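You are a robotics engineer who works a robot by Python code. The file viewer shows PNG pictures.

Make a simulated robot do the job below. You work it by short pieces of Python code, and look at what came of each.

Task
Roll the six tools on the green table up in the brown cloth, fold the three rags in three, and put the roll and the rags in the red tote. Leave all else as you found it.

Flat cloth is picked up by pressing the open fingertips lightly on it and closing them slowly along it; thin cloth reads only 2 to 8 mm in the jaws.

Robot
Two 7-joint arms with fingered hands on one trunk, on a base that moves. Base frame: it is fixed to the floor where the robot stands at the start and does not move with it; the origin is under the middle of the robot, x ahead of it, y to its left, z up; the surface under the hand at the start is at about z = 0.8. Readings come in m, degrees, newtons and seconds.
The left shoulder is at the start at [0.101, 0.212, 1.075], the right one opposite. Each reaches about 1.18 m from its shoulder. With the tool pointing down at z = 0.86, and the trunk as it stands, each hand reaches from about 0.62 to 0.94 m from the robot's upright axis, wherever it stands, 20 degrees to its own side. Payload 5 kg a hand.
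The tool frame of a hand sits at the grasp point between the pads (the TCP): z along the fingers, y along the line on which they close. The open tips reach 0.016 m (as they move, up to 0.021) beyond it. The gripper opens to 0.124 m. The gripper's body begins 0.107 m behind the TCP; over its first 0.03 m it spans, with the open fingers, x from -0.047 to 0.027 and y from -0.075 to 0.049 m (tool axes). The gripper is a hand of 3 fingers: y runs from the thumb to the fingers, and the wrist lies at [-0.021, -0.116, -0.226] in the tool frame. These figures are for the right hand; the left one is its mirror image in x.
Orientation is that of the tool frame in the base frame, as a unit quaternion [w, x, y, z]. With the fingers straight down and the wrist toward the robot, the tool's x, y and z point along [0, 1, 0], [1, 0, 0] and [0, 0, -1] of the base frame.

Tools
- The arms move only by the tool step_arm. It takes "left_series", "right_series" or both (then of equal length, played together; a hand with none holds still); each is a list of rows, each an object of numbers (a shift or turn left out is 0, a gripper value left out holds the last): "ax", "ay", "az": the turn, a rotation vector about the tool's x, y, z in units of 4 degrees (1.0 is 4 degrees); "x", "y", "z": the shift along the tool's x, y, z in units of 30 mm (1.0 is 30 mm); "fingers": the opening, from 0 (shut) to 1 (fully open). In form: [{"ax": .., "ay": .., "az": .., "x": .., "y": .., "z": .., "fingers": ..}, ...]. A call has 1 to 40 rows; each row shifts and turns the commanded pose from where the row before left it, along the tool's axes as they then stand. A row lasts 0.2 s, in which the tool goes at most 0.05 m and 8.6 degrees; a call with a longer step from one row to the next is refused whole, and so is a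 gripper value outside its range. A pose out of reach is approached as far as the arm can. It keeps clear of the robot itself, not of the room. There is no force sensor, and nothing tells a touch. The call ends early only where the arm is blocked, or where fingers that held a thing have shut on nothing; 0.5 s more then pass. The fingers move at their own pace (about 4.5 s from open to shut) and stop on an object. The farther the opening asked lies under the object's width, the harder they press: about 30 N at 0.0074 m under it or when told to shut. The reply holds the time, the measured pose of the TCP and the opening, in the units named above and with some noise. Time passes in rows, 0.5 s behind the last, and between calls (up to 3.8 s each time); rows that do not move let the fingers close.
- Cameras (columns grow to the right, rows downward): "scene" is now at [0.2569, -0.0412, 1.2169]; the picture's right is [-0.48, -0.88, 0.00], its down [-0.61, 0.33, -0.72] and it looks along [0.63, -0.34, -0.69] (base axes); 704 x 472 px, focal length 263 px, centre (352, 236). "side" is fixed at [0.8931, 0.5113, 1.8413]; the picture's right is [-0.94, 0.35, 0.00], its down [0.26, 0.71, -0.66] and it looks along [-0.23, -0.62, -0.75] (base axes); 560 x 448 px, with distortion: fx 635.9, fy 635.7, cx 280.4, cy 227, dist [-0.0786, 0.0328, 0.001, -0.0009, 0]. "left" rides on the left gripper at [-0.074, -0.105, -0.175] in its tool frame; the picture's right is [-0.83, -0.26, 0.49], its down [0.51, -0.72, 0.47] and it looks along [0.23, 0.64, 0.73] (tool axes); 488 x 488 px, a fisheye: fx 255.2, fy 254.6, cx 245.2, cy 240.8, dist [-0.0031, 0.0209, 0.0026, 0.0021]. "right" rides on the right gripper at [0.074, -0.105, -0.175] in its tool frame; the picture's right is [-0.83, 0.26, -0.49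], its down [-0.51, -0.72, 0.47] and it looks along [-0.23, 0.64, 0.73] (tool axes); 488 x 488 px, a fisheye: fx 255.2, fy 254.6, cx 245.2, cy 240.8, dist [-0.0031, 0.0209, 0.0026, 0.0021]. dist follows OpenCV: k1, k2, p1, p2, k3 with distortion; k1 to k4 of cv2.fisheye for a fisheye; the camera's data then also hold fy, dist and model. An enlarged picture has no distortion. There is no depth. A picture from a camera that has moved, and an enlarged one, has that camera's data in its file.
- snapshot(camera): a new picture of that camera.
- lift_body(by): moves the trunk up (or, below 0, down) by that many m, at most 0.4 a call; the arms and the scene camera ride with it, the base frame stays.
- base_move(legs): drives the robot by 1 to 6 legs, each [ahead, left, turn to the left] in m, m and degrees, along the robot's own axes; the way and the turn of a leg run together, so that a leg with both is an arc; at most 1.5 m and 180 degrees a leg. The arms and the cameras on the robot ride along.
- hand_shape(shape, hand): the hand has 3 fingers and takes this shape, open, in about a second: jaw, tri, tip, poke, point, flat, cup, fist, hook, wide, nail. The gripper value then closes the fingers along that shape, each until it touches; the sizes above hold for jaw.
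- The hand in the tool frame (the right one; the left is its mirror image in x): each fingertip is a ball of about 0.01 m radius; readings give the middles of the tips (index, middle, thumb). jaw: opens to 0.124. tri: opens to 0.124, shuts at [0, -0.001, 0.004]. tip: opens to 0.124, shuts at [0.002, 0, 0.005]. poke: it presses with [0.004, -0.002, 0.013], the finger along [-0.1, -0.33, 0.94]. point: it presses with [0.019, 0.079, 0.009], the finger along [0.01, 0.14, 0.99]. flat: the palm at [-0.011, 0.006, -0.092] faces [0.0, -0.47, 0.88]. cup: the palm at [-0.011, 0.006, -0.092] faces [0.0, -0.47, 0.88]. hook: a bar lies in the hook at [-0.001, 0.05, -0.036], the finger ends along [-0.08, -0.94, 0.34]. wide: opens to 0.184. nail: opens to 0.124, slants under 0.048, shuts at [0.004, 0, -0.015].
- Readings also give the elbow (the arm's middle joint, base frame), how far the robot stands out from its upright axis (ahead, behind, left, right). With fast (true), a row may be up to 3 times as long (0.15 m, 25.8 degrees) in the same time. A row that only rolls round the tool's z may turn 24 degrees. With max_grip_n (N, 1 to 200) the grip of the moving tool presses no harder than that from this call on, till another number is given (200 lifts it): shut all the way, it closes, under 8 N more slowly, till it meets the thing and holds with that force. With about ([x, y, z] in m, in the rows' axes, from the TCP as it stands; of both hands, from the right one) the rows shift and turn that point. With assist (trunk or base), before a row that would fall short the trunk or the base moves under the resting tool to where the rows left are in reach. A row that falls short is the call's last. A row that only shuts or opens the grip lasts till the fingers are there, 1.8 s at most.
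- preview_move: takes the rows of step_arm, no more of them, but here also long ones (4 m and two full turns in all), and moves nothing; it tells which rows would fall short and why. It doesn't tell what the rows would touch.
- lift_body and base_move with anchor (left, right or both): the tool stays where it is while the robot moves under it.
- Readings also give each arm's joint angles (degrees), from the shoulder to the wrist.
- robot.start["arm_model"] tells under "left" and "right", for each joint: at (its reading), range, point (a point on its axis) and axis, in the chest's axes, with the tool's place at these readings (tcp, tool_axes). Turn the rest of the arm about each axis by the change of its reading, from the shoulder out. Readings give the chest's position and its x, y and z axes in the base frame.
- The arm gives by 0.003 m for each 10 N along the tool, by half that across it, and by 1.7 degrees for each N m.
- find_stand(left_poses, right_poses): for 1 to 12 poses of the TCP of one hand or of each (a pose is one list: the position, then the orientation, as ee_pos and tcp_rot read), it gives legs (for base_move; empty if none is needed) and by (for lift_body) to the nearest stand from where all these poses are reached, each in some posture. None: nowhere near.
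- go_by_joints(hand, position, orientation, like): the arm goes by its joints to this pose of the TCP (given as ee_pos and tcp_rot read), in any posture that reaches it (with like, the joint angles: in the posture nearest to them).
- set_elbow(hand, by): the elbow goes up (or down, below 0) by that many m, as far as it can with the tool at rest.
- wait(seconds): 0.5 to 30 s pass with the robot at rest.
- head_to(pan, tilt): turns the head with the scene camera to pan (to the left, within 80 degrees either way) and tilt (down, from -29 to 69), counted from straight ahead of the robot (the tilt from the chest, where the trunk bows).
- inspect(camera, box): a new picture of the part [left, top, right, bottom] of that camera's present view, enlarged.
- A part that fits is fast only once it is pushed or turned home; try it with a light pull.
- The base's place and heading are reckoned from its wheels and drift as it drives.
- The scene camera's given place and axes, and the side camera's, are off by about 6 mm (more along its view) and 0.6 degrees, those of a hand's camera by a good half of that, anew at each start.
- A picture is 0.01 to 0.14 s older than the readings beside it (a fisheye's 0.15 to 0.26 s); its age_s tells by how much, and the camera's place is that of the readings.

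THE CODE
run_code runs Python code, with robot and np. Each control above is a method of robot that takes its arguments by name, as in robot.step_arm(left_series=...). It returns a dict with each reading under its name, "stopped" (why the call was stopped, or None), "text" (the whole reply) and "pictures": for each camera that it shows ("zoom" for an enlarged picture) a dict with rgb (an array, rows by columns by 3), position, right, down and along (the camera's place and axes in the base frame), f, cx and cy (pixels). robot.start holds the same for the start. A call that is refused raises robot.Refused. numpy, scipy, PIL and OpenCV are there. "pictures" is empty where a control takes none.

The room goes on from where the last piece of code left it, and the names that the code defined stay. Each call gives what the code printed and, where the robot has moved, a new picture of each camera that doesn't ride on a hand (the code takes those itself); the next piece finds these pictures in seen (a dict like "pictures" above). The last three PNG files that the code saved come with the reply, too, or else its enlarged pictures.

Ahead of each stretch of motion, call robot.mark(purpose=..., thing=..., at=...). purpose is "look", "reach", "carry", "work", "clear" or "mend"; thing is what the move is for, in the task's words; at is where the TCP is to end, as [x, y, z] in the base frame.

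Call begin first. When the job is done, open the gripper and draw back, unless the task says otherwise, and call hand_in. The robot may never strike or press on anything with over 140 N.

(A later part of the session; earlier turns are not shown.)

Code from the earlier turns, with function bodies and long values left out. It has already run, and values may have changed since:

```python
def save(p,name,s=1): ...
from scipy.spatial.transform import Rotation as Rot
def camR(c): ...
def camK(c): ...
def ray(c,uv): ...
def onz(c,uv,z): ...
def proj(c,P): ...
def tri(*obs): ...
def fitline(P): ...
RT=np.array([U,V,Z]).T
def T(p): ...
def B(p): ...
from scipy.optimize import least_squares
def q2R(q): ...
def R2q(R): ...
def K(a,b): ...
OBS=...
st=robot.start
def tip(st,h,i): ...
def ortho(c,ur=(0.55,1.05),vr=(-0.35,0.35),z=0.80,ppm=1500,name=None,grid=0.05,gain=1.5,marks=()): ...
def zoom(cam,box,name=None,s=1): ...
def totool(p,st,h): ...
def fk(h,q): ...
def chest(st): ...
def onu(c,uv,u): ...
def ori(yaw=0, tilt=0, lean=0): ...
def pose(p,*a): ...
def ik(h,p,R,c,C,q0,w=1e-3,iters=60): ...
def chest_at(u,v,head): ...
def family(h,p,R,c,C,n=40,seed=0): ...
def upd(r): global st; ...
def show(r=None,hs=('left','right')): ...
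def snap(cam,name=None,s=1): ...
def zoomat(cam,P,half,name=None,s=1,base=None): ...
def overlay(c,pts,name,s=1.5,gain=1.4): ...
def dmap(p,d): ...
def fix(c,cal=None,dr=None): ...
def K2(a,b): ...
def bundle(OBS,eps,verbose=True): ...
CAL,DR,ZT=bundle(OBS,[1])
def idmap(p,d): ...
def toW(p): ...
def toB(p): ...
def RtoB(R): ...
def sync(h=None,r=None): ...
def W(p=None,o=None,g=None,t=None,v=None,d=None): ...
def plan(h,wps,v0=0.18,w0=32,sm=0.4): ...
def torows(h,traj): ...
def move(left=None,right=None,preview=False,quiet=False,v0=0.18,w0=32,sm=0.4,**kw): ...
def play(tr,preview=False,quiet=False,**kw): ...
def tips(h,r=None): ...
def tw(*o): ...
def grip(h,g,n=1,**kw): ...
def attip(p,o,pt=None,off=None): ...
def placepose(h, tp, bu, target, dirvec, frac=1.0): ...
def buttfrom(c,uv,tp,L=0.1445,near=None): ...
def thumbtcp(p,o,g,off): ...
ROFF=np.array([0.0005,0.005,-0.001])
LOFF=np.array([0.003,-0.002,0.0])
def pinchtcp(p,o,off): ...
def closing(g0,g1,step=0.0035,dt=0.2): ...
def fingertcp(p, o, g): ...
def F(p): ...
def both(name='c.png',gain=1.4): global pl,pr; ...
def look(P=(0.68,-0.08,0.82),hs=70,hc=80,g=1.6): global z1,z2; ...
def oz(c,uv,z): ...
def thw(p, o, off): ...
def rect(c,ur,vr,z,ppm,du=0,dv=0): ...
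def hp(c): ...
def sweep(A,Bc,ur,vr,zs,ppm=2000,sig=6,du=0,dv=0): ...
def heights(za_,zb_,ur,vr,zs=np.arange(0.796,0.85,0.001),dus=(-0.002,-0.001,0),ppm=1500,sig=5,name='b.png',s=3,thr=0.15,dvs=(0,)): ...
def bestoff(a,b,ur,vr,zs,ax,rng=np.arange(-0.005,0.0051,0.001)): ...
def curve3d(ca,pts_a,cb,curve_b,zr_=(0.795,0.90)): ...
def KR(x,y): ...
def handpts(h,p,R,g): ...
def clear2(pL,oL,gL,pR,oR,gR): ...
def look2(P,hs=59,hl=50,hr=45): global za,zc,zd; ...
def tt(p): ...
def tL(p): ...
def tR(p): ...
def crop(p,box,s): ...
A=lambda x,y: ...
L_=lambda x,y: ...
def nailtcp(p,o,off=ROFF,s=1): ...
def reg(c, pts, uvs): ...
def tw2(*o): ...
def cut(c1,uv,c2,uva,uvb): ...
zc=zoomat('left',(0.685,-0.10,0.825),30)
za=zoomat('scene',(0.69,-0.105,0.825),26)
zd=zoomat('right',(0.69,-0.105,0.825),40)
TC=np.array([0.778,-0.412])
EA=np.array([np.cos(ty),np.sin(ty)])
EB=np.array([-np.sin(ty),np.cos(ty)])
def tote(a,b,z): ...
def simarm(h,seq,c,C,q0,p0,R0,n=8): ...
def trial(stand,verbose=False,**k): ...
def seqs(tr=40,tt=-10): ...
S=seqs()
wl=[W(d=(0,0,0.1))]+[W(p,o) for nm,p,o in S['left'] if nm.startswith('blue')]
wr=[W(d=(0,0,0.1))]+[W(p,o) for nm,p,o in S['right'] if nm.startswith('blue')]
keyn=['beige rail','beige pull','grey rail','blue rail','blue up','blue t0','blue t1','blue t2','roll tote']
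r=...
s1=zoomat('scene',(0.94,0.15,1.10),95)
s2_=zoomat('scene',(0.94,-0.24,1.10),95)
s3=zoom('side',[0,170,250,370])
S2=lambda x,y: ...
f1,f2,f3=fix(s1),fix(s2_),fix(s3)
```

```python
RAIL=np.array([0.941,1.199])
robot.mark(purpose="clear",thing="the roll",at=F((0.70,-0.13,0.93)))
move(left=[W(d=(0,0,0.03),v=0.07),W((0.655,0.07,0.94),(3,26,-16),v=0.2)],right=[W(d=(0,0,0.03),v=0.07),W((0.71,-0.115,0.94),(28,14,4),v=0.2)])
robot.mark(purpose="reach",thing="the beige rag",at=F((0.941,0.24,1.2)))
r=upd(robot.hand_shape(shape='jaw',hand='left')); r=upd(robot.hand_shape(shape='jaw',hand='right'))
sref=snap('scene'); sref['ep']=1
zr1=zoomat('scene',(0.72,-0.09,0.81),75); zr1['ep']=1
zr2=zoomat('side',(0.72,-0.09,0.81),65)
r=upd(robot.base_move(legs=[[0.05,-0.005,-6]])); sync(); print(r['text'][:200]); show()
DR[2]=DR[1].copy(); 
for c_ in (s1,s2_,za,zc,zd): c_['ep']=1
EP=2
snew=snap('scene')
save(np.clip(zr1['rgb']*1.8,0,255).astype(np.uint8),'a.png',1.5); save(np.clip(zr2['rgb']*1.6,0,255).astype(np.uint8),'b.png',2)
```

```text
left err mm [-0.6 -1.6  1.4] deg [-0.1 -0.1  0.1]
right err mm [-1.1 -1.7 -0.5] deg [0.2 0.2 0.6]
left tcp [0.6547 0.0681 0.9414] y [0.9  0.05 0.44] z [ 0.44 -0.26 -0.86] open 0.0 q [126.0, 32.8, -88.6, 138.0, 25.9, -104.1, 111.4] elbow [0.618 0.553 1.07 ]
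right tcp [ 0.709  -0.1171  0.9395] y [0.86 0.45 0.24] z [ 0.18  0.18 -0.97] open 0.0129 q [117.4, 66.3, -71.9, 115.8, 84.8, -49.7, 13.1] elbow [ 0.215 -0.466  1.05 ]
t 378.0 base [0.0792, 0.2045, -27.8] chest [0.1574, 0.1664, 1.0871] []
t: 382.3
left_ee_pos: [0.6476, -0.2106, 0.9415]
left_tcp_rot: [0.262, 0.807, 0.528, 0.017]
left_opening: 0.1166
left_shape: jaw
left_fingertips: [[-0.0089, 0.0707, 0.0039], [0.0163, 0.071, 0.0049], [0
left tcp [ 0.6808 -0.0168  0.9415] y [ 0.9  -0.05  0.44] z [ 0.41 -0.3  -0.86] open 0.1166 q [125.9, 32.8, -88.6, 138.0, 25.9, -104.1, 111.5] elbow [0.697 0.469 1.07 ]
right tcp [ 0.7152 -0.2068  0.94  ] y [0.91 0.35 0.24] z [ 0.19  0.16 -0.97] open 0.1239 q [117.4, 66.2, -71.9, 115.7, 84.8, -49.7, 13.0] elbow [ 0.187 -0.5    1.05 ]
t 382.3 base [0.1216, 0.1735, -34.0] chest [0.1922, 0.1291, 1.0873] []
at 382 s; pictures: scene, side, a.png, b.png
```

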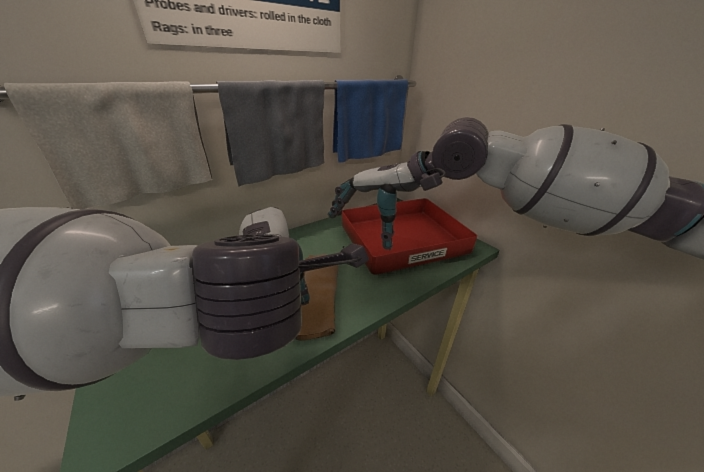

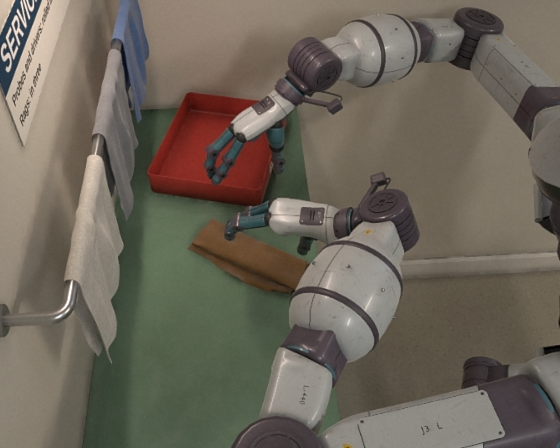

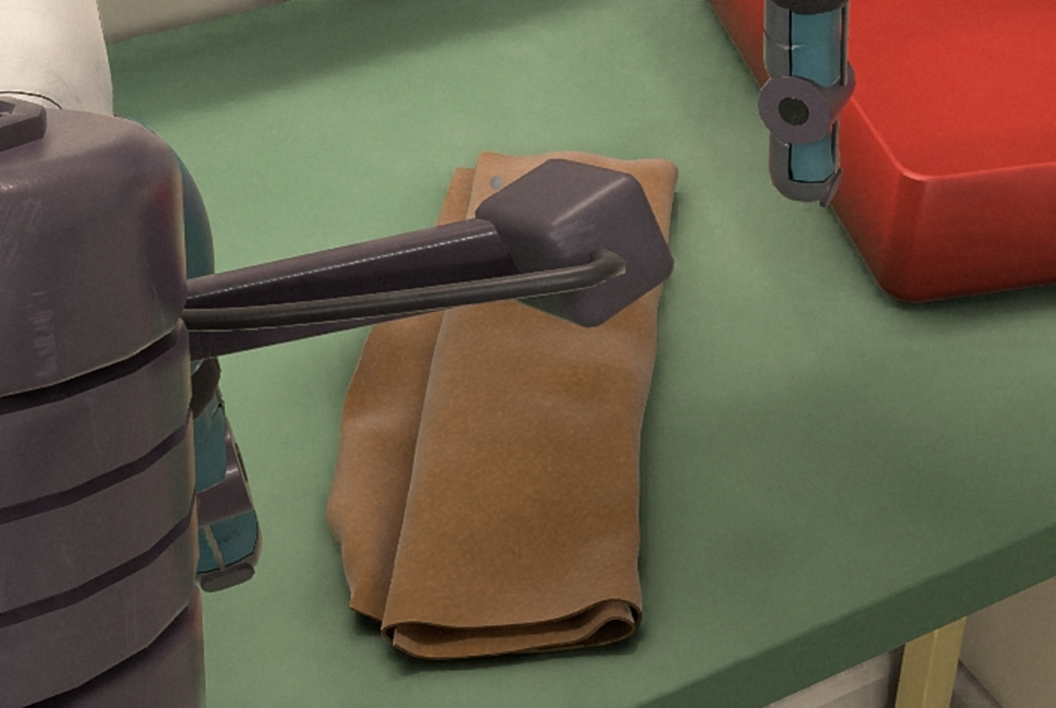

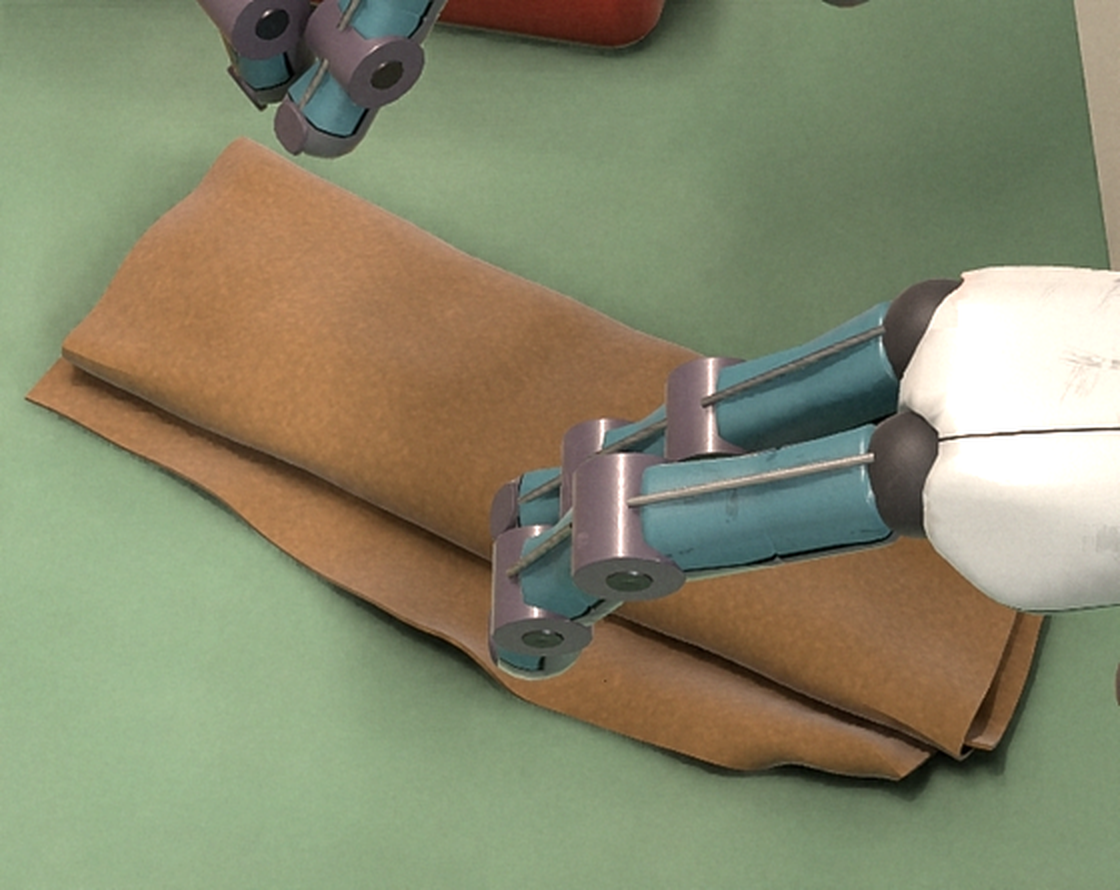

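```python
n1=zoomat('scene',(0.94,-0.2,1.10),115); save(np.clip(n1['rgb']*2.0,0,255).astype(np.uint8),'a.png',1.6)
n2=zoomat('scene',(0.76,-0.42,0.83),90); save(np.clip(n2['rgb']*2.0,0,255).astype(np.uint8),'b.png',1.6)
n3=zoomat('side',(0.78,-0.41,0.83),85); save(np.clip(n3['rgb']*1.7,0,255).astype(np.uint8),'c.png',2)
print([ (n,tw(*OBS[n][0])[0]) for n in OBS if len(OBS[n][0])>1 and n[:4].lower() in('tote','tabl') or n[0] in 'Tt' and len(OBS[n][0])>1])
```

```text
[('tNR', array([ 0.5826, -0.607 ,  0.7976])), ('tFL', array([1.0193, 0.3349, 0.7932])), ('toteFL', array([ 0.9379, -0.2978,  0.8593])), ('toteNL', array([ 0.694 , -0.2308,  0.857 ]))]
at 386 s; pictures: a.png, b.png, c.png
```

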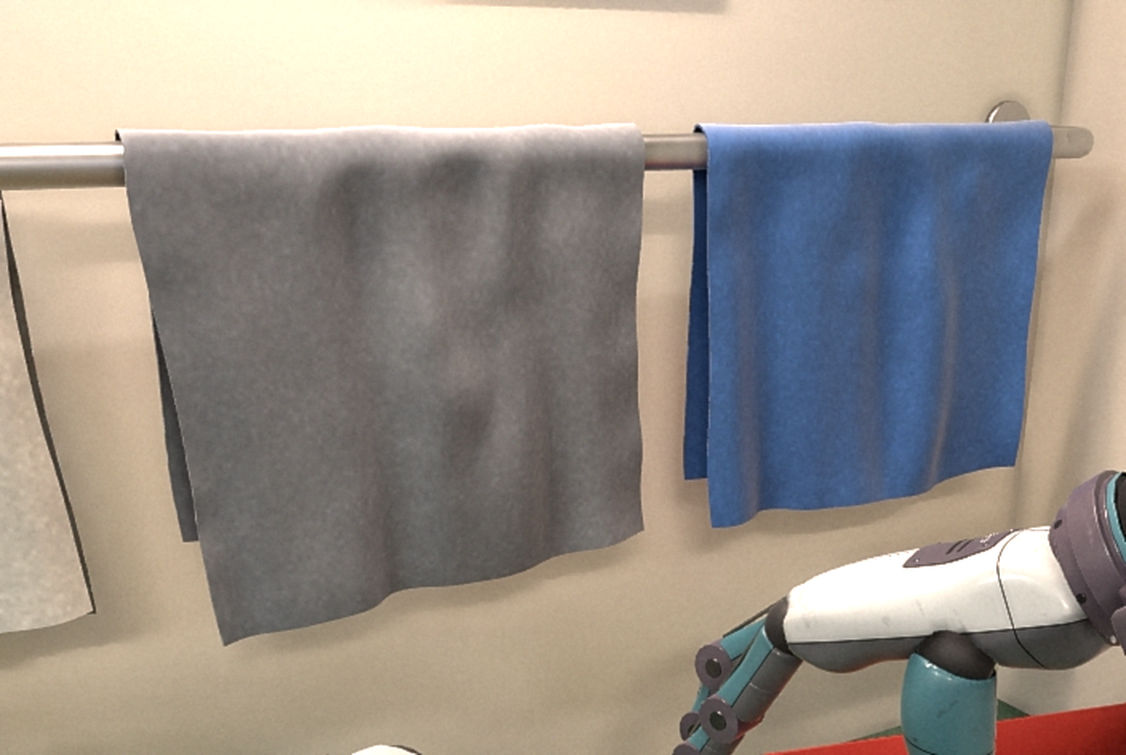

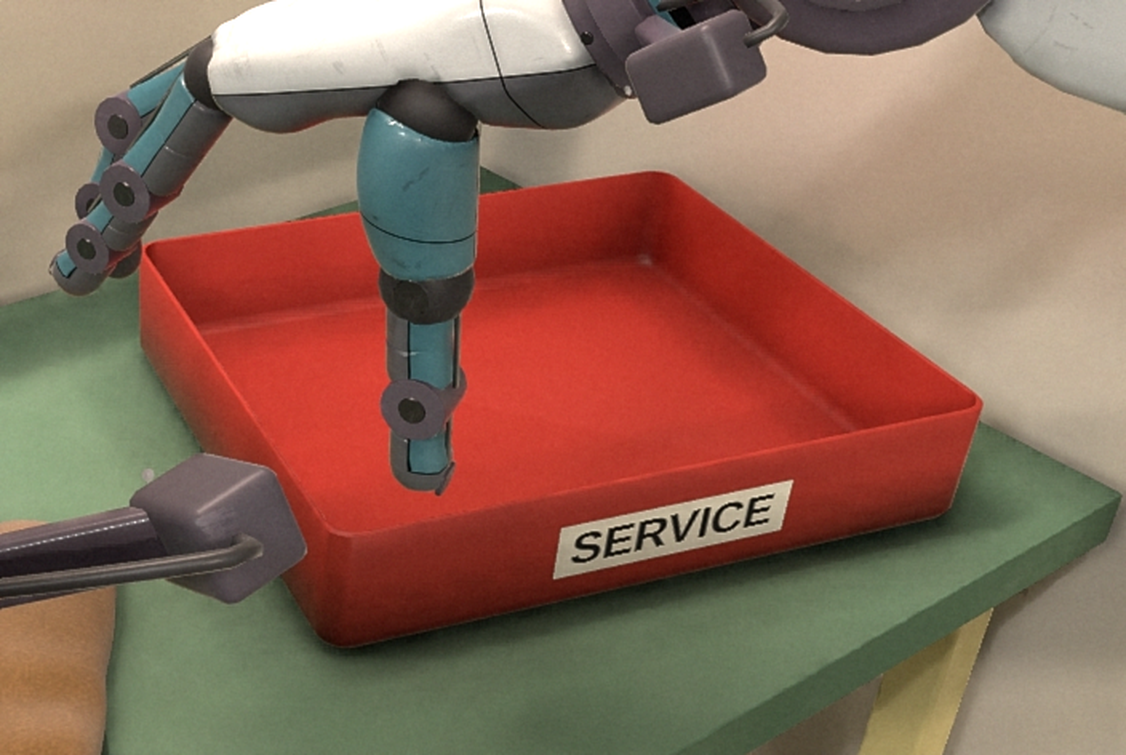

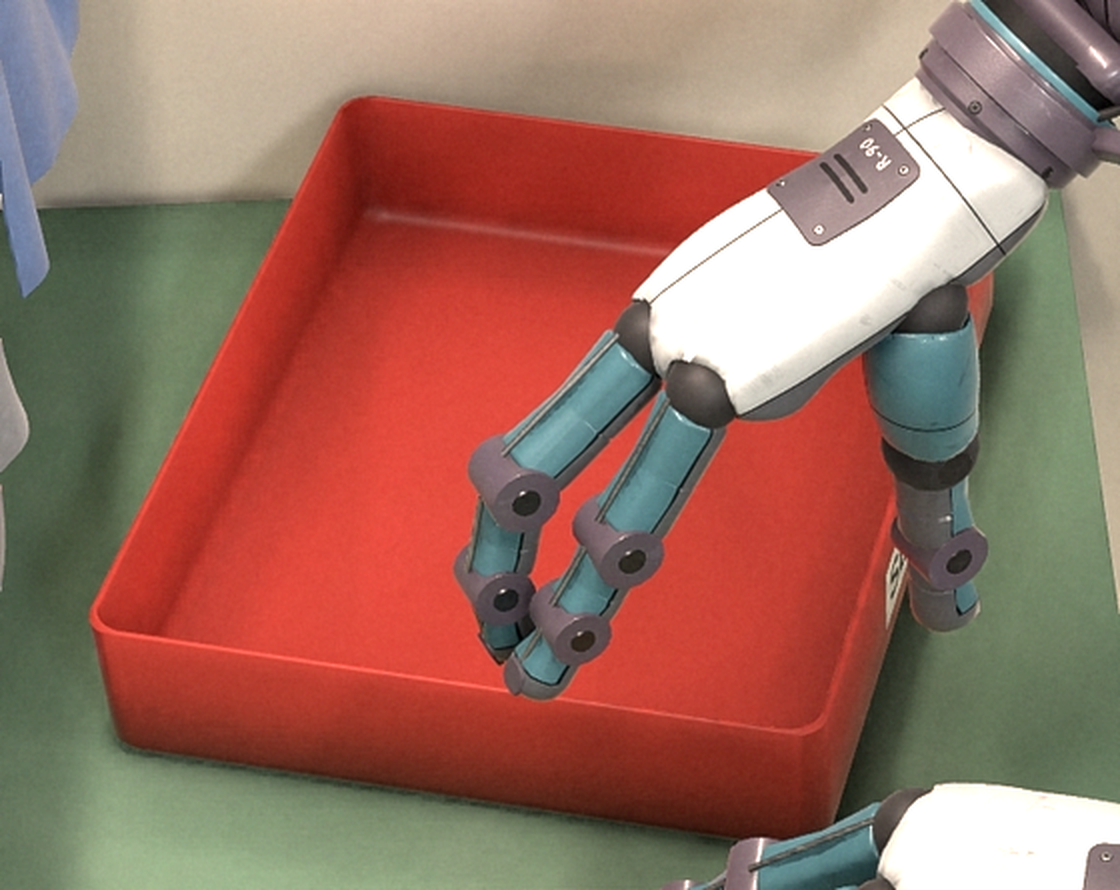

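```python
pts=[((0.955,0.0376,1.0206),n1,(94,611)),((0.9326,-0.0098,1.0013),n1,(224,645)),((0.9386,-0.2398,1.0179),n1,(643,530)),((0.938,-0.2837,1.0127),n1,(711,527)),((0.938,-0.5168,1.016),n1,(1014,465)),
     ((0.945,-0.017,1.211),n1,(119,130)),((0.945,-0.2833,1.2108),n1,(699,126)),((0.5826,-0.607,0.7976),n2,(1122,494))]
def rs(x):
    d=dict(DR); d[2]=x
    return np.r_[np.concatenate([proj(fix(c,CAL,d),B(p))-np.array(A(*uv)) for p,c,uv in pts]),(x-DR[1])/np.array([0.003,0.003,0.005])]
s=least_squares(rs,DR[1].copy(),x_scale=0.001); print(s.x,s.fun.round(1)); DR[2]=s.x
def ab(p): return np.r_[(p[:2]-TC)@EA,(p[:2]-TC)@EB,p[2]].round(4)
for nm,c,uv,z in [('far rim',n3,S2(220,360),0.858),('left rim',n3,S2(450,683),0.858),('right rim',n3,S2(600,125),0.858),('near rim',n2,A(660,457),0.858),('far rim',n2,A(560,184),0.858),('left rim',n2,A(210,355),0.858),('right rim',n2,A(830,288),0.858),
    ('far floor',n3,S2(270,420),0.803),('right floor',n3,S2(560,245),0.803),('far floor',n2,A(300,320),0.803),('right floor',n2,A(760,365),0.803),('left foot',n3,S2(450,792),0.798),('near foot',n2,A(650,578),0.798)]:
    print(nm,ab(oz(c,uv,z)))
print(toW(st['left_ee_pos']),toW(st['right_ee_pos']))
```

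```text
[0.0001 0.0004 0.0005] [ 0.7  0.1 -0.   0.4  0.6 -0.   0.7 -0.   0.2  0.6 -0.4 -0.3 -0.6 -1.  -0.8  0.5  0.  -0.  -0.1]
far rim [0.1283 0.0114 0.858 ]
left rim [-0.0017  0.1559  0.858 ]
right rim [ 0.0286 -0.1527  0.858 ]
near rim [-0.1189  0.0061  0.858 ]
far rim [ 0.1295 -0.0869  0.858 ]
left rim [0.0143 0.1556 0.858 ]
right rim [-0.0166 -0.1536  0.858 ]
far floor [ 0.1265 -0.0199  0.803 ]
right floor [ 0.0465 -0.1442  0.803 ]
far floor [0.1216 0.0666 0.803 ]
right floor [ 0.0066 -0.1422  0.803 ]
left foot [0.0055 0.1507 0.798 ]
near foot [-0.1241  0.0031  0.798 ]
[ 0.6807 -0.0165  0.9415] [ 0.7152 -0.2065  0.94  ]
at 386 s; pictures: none, as the robot has not moved
```

```python
TC=TC+0.004*EA+0.001*EB
LN={'left':-9,'right':3}; OFF={'left':LOFF.copy(),'right':ROFF.copy()}; HS=0.091; HH=('left','right'); SG={'left':1,'right':-1}
def hp_(h,p,tilt,yaw=0,back=0.0):
    # told TCP that puts the middle between the fingertip balls at p, drawn back along the fingers
    R=RT.T@ori(yaw,tilt,LN[h]); return np.array(p)-R@np.array([0,0,0.004+back])-OFF[h]
def railp(h,vc,tilt=40,back=0.0): return hp_(h,(RAIL[0],vc+SG[h]*HS,RAIL[1]),tilt,0,back)
vc=0.1465
print(clear2(railp('left',vc),(0,40,LN['left']),0.045,railp('right',vc),(0,40,LN['right']),0.045))
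w={h:[W(railp(h,vc,40,0.04),(0,40,LN[h]),g=0.046,t=2.8)] for h in HH}
w['left']=[W((0.78,0.14,1.12),(0,34,-12),g=0.046,t=1.4),W(railp('left',vc,40,0.04)+[-0.02,0,0.0],(0,40,LN['left']),t=1.2),W(railp('left',vc,40,0.04),t=0.4)]
w['right']=[W((0.79,-0.075,1.12),(8,29,5),g=0.046,t=1.4),W(railp('right',vc,40,0.04)+[-0.02,0,0.0],(0,40,LN['right']),t=1.2),W(railp('right',vc,40,0.04),t=0.4)]
def pathclear(w,g=0.05):
    tl,tr_=plan('left',w['left']),plan('right',w['right']); Rz=RT.T@Rot.from_euler('z',DR[EP][2]).as_matrix(); out=[]
    for i in range(max(len(tl),len(tr_))):
        a=tl[min(i,len(tl)-1)]; b=tr_[min(i,len(tr_)-1)]
        pa=handpts('left',toW(a[0]),Rz@a[1],g); pb=handpts('right',toW(b[0]),Rz@b[1],g)
        out.append((np.linalg.norm(pa[:,None,:3]-pb[None,:,:3],axis=2)-pa[:,None,3]-pb[None,:,3]).min())
    return round(min(out),3)
print(pathclear(w,0.1))
r=move(**w,preview=True)
if 'every row is in reach' in r['text'] and pathclear(w,0.1)>0.01:
    robot.mark(purpose="reach",thing="the beige rag",at=F(railp('left',vc)))
    move(**w,max_grip_n=6)
    both()
    z1=zoomat('side',(0.93,0.15,1.21),110); overlay(z1,list(tips('left')+LOFF)+list(tips('right')+ROFF),'a.png',s=2,gain=1.1)
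    z2=zoomat('scene',(0.93,0.15,1.19),100); overlay(z2,list(tips('left')+LOFF)+list(tips('right')+ROFF),'b.png',s=1.6,gain=1.6)
```

```text
(np.float64(0.031), np.int64(8), np.int64(8))
0.039
17 rows; every row is in reach
left fingertips at the last pose, as now bent (base frame): [[0.994, -0.05, 1.275], [1.004, -0.028, 1.271], [0.891, -0.01, 1.183]]
right fingertips at the last pose, as now bent (base frame): [[0.946, -0.223, 1.277], [0.94, -0.247, 1.275], [0.837, -0.199, 1.186]]
left err mm [ 0.7 -0.9 -1.1] deg [ 0.2 -0.2  0.2]
right err mm [-0.  -0.2 -0.7] deg [ 0.  -0.   0.2]
left tcp [0.9111 0.2451 1.2312] y [ 0.77 -0.    0.64] z [ 0.63 -0.16 -0.76] open 0.0458 q [143.5, 62.9, -75.5, 119.7, 41.3, -78.0, 71.9] elbow [0.574 0.697 1.155]
right tcp [0.9123 0.0475 1.233 ] y [ 0.77 -0.    0.64] z [ 0.64  0.05 -0.77] open 0.0473 q [135.8, 26.0, -69.3, 102.1, 38.4, -69.1, 62.4] elbow [ 0.465 -0.331  1.157]
t 393.0 base [0.1217, 0.1733, -34.0] chest [0.1928, 0.128, 1.0864] []
at 393 s; pictures: scene, side, c.png, a.png, b.png
```

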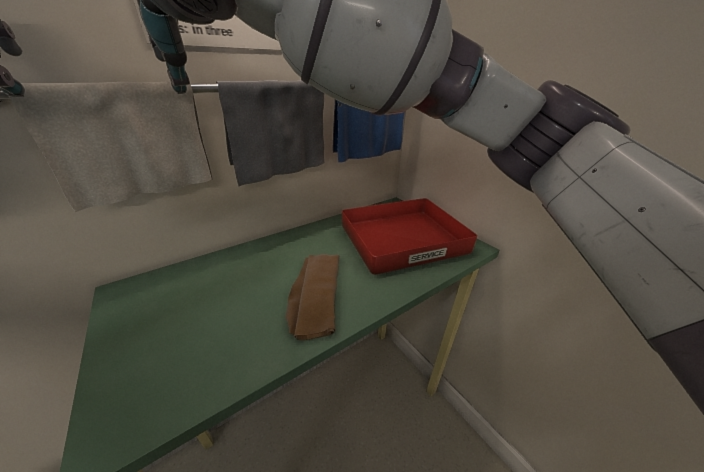

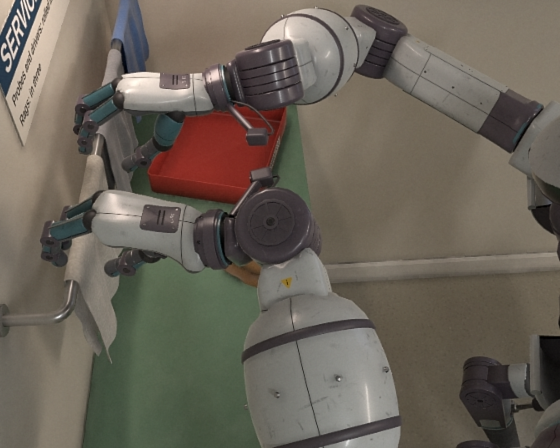

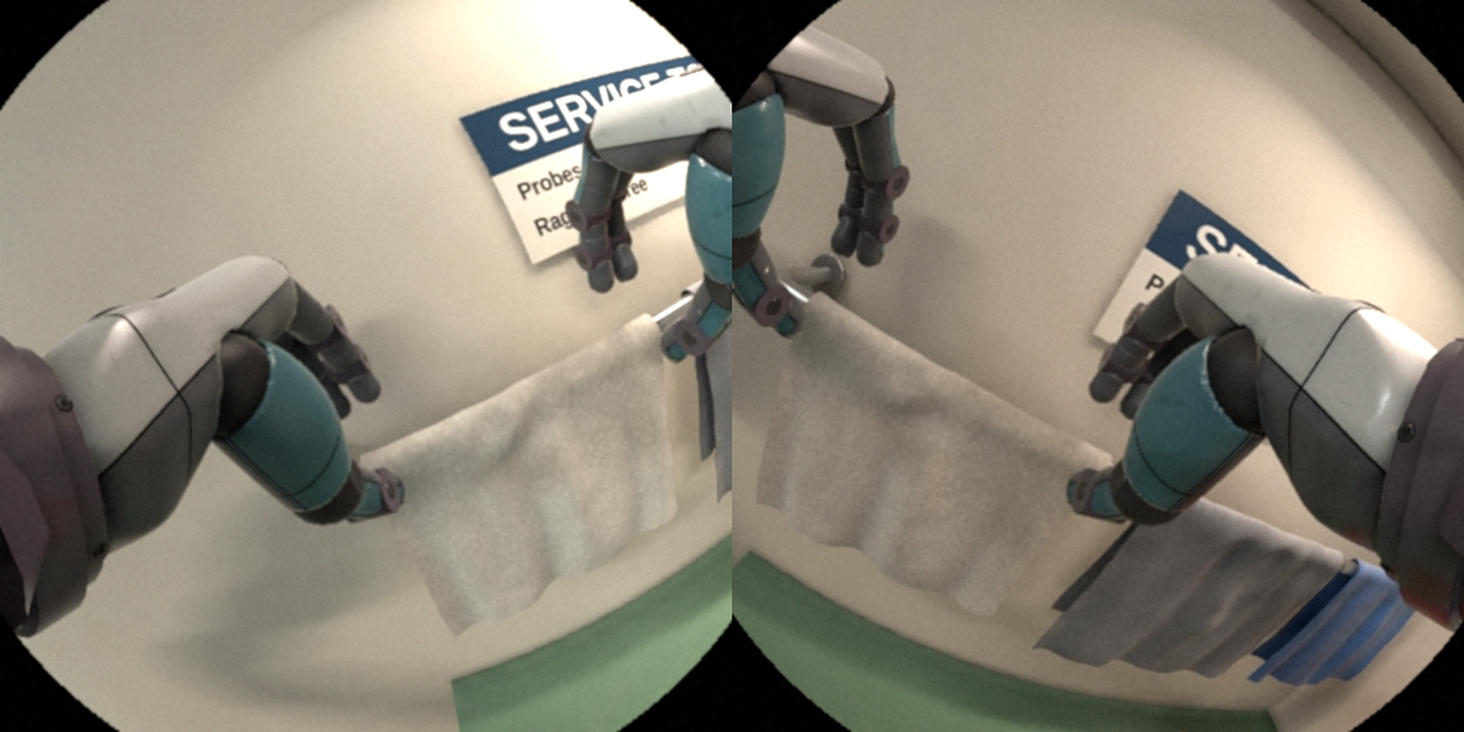

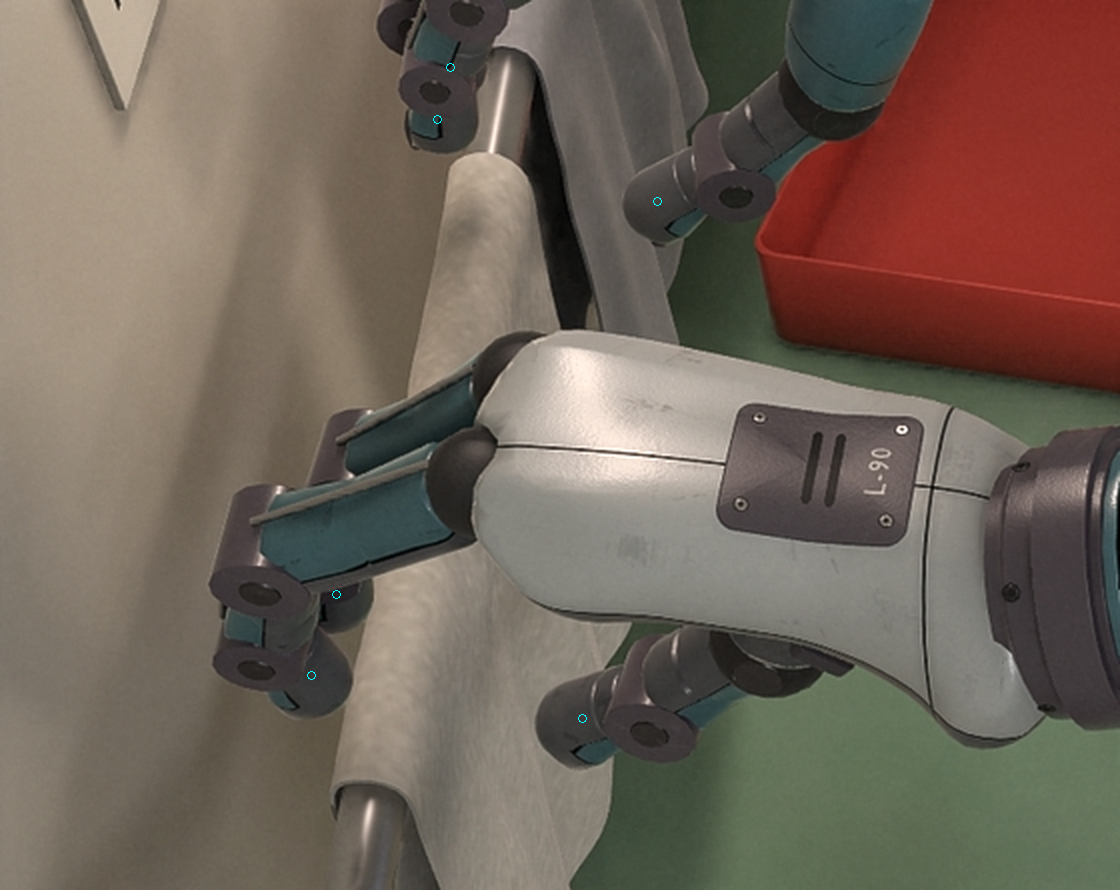

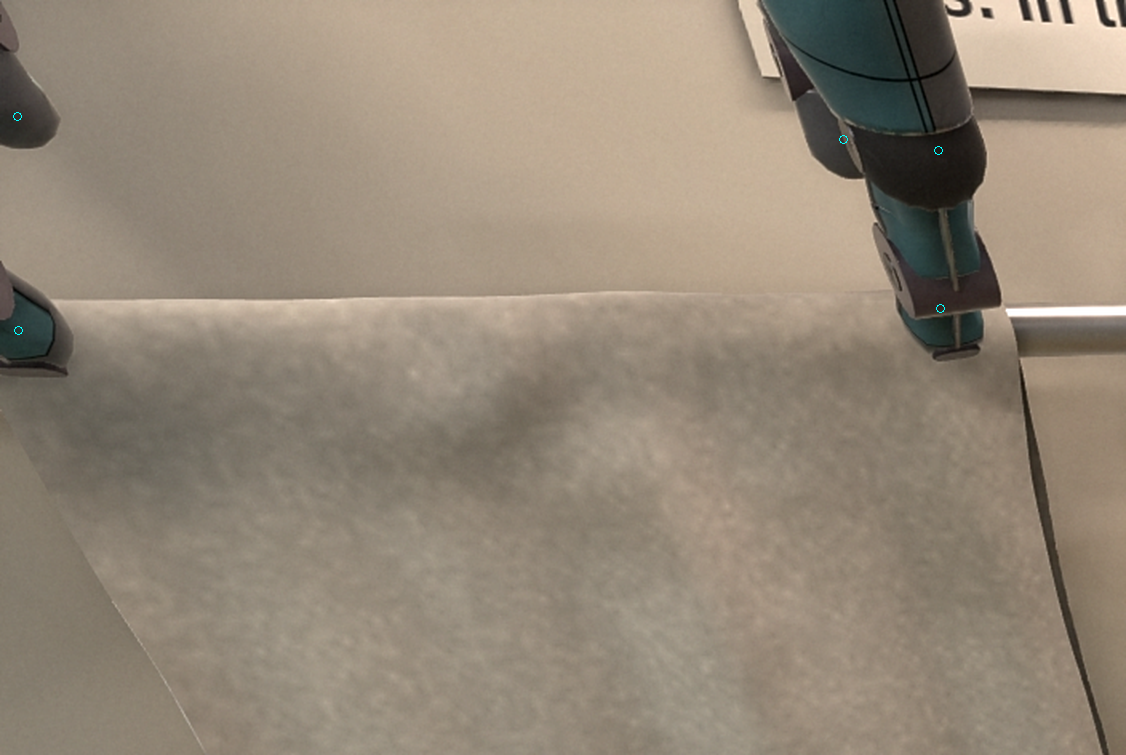

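```python
def ops(): return {h:st[h+'_opening'] for h in HH}
move(**{h:[W(railp(h,vc,40,0.001),t=0.9),W(g=0.0,t=1.0)] for h in HH},max_grip_n=6); print(ops())
move(**{h:[W(railp(h,vc,40,0.026),g=0.0,t=2.0),W(t=0.4)] for h in HH}); print(ops(),[st[h+'_fingertips'] for h in HH])
both()
z1=zoomat('side',(0.93,0.15,1.21),110); overlay(z1,[],'a.png',s=2,gain=1.1)
z2=zoomat('scene',(0.93,0.15,1.19),100); overlay(z2,[],'b.png',s=1.6,gain=1.6)
```

```text
left err mm [ 0.4 -0.1  1.3] deg [ 0.1 -0.3  0.2]
right err mm [-0.1  0.3  1.4] deg [-0.2 -0.1  0.1]
left tcp [0.9355 0.2398 1.2041] y [ 0.77 -0.    0.64] z [ 0.63 -0.16 -0.76] open 0.0084 q [140.1, 62.5, -76.7, 118.2, 37.6, -75.0, 73.4] elbow [0.579 0.692 1.144]
right tcp [0.9374 0.0501 1.2052] y [ 0.76 -0.    0.65] z [ 0.65  0.05 -0.76] open 0.0129 q [133.4, 25.0, -71.0, 100.1, 35.3, -66.3, 63.2] elbow [ 0.472 -0.325  1.142]
t 395.8 base [0.1217, 0.1733, -34.0] chest [0.192, 0.1285, 1.0893] []
{'left': 0.0084, 'right': 0.0129}
left err mm [ 0.6 -0.8 -1.2] deg [ 0.3 -0.1  0.2]
right err mm [ 0.2  0.1 -0.4] deg [ 0.  -0.2  0.1]
left tcp [0.9198 0.243  1.2205] y [ 0.77 -0.    0.64] z [ 0.63 -0.16 -0.76] open 0.008 q [141.3, 62.8, -75.3, 119.4, 39.7, -77.1, 72.3] elbow [0.576 0.696 1.15 ]
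right tcp [0.9216 0.0486 1.2225] y [ 0.77 -0.    0.64] z [ 0.64  0.05 -0.77] open 0.0088 q [134.5, 25.6, -69.7, 101.5, 37.1, -68.2, 62.6] elbow [ 0.467 -0.328  1.151]
t 398.8 base [0.1217, 0.1733, -34.0] chest [0.1923, 0.1283, 1.0892] []
{'left': 0.008, 'right': 0.0088} [[[-0.0093, 0.0079, 0.0046], [0.0141, 0.0108, 0.0047], [0.0006, -0.0115, 0.0019]], [[0.0091, 0.0108, 0.0037], [-0.0144, 0.0114, 0.0043], [0.0001, -0.0116, 0.0021]]]
at 400 s; pictures: scene, side, c.png, a.png, b.png
```

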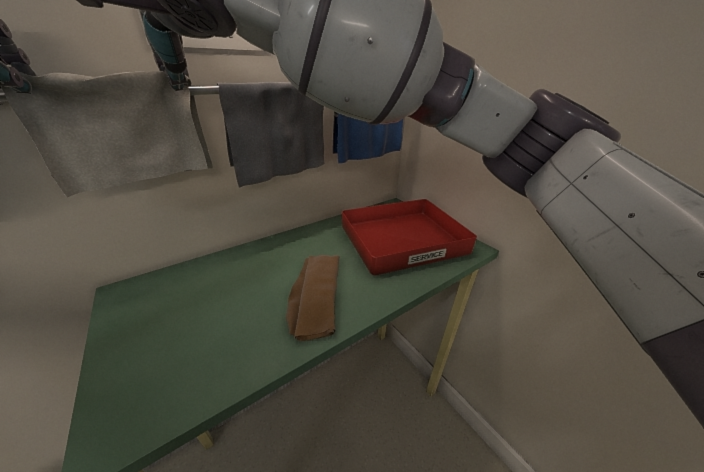

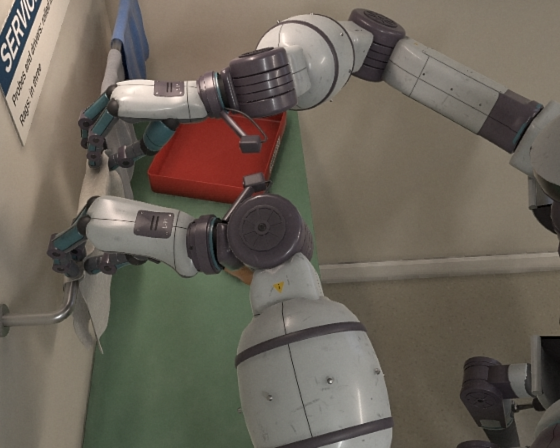

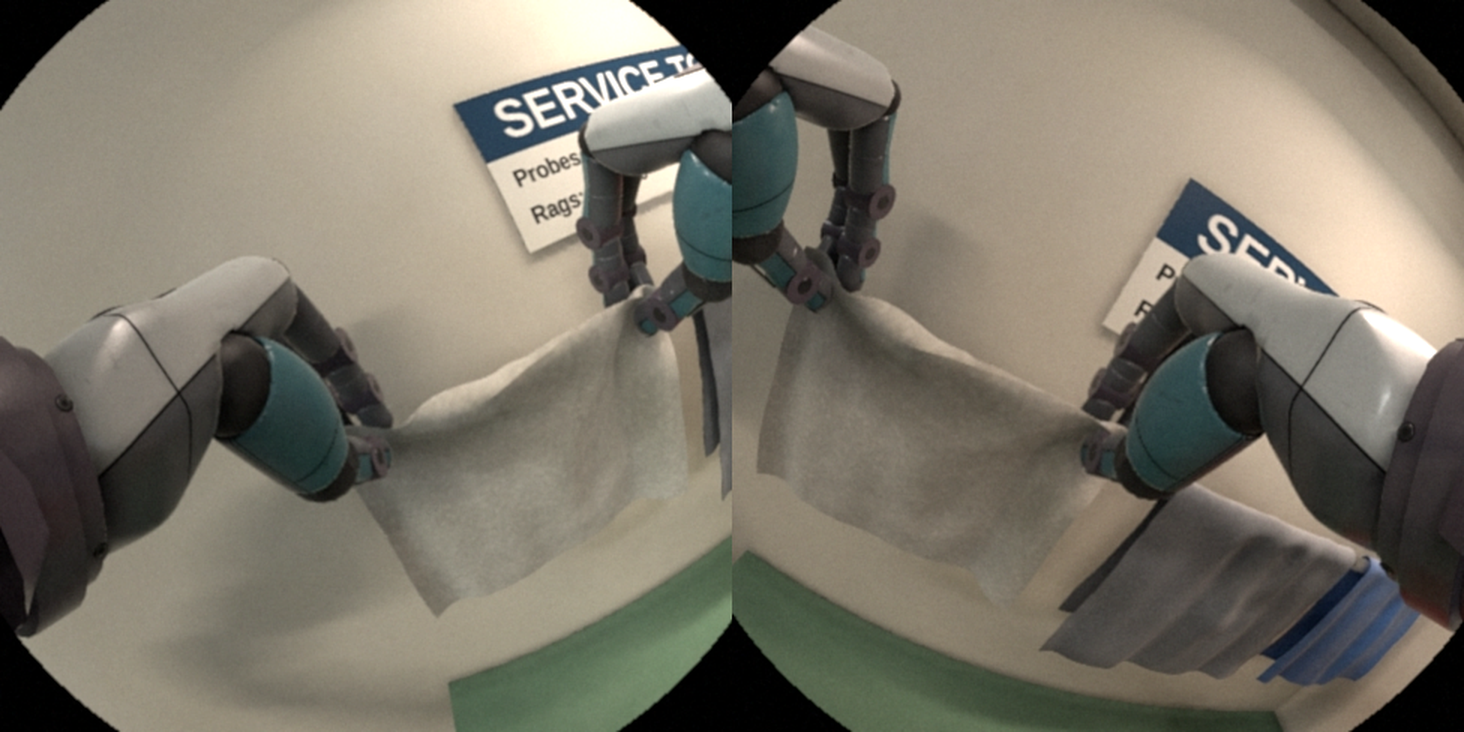

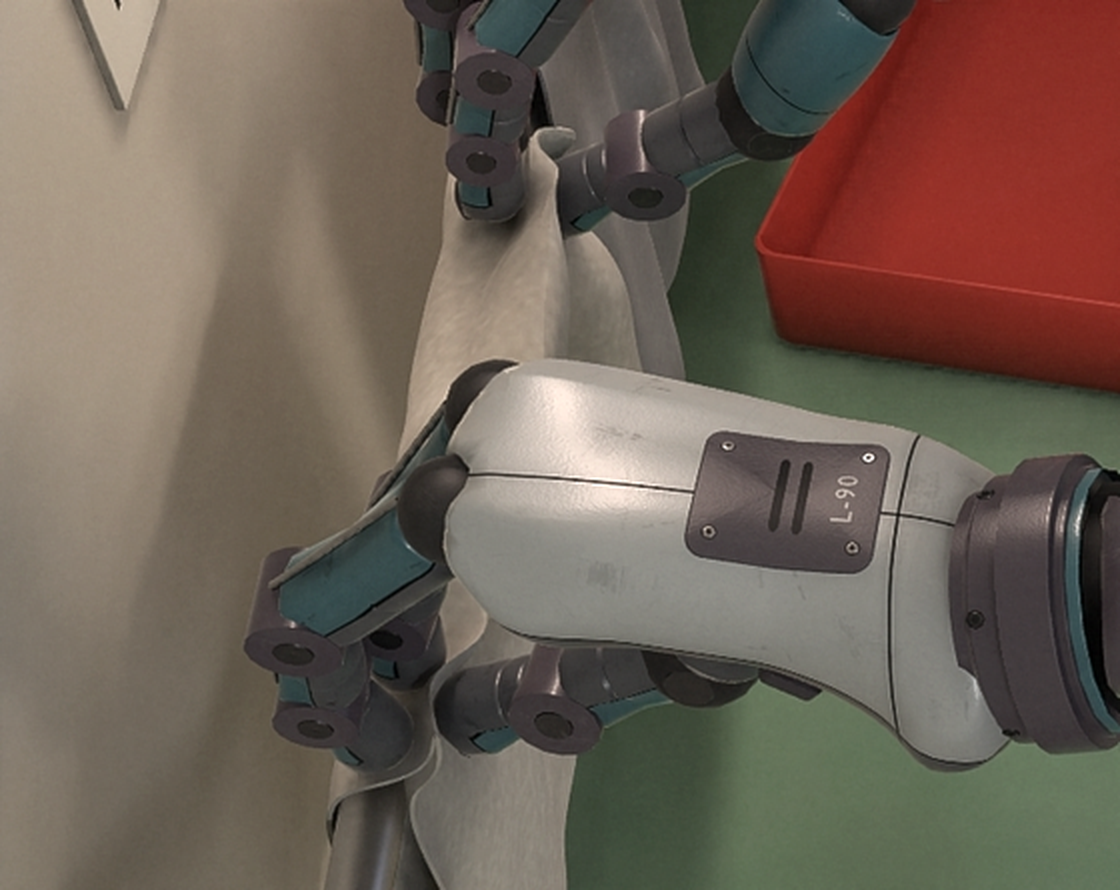

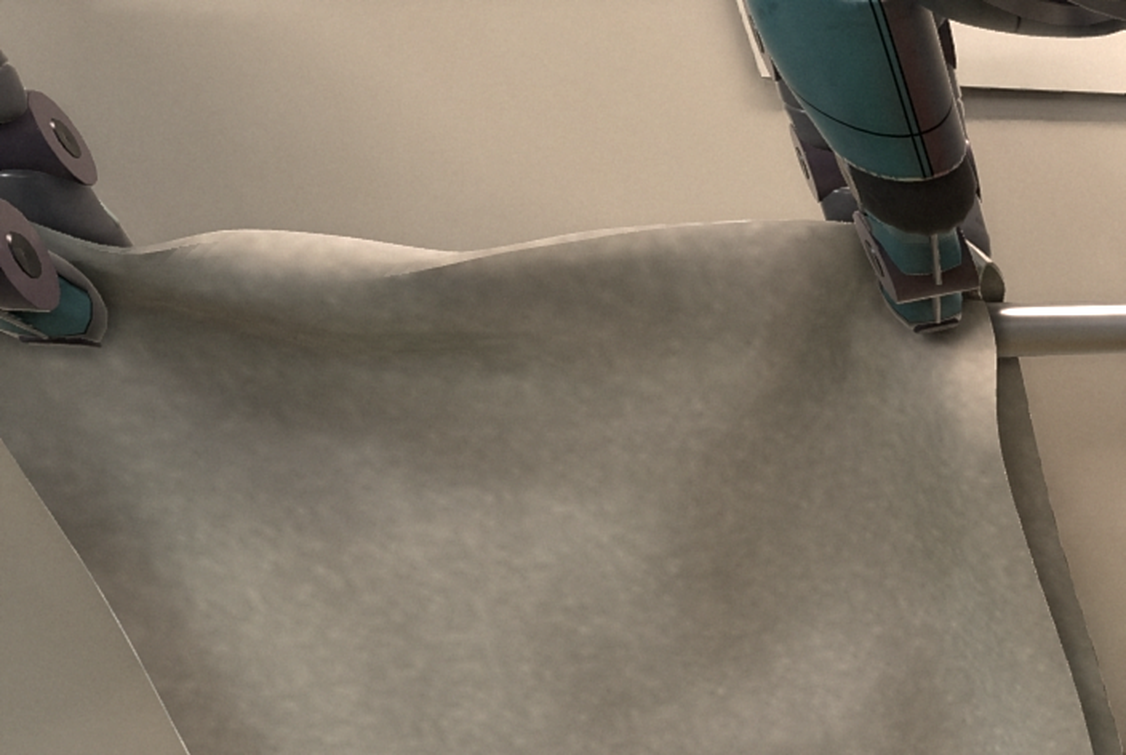

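```python
def ragpics(vc,zc_=1.07,hs=100):
    global q1,q2,q3,q4
    q1=zoomat('scene',(0.93,vc,zc_),hs); save(np.clip(q1['rgb']*1.8,0,255).astype(np.uint8),'a.png',1.6)
    q2=zoomat('left',(0.93,vc-0.05,zc_),105); q3=zoomat('right',(0.93,vc+0.05,zc_),105)
    save(np.clip(np.hstack([q2['rgb'],q3['rgb']])*1.4,0,255).astype(np.uint8),'b.png',1.5)
    q4=zoomat('side',(0.93,vc+0.06,zc_+0.03),100); save(np.clip(q4['rgb']*1.2,0,255).astype(np.uint8),'c.png',2)
ragpics(vc)
```

```text
at 400 s; pictures: a.png, b.png, c.png
```

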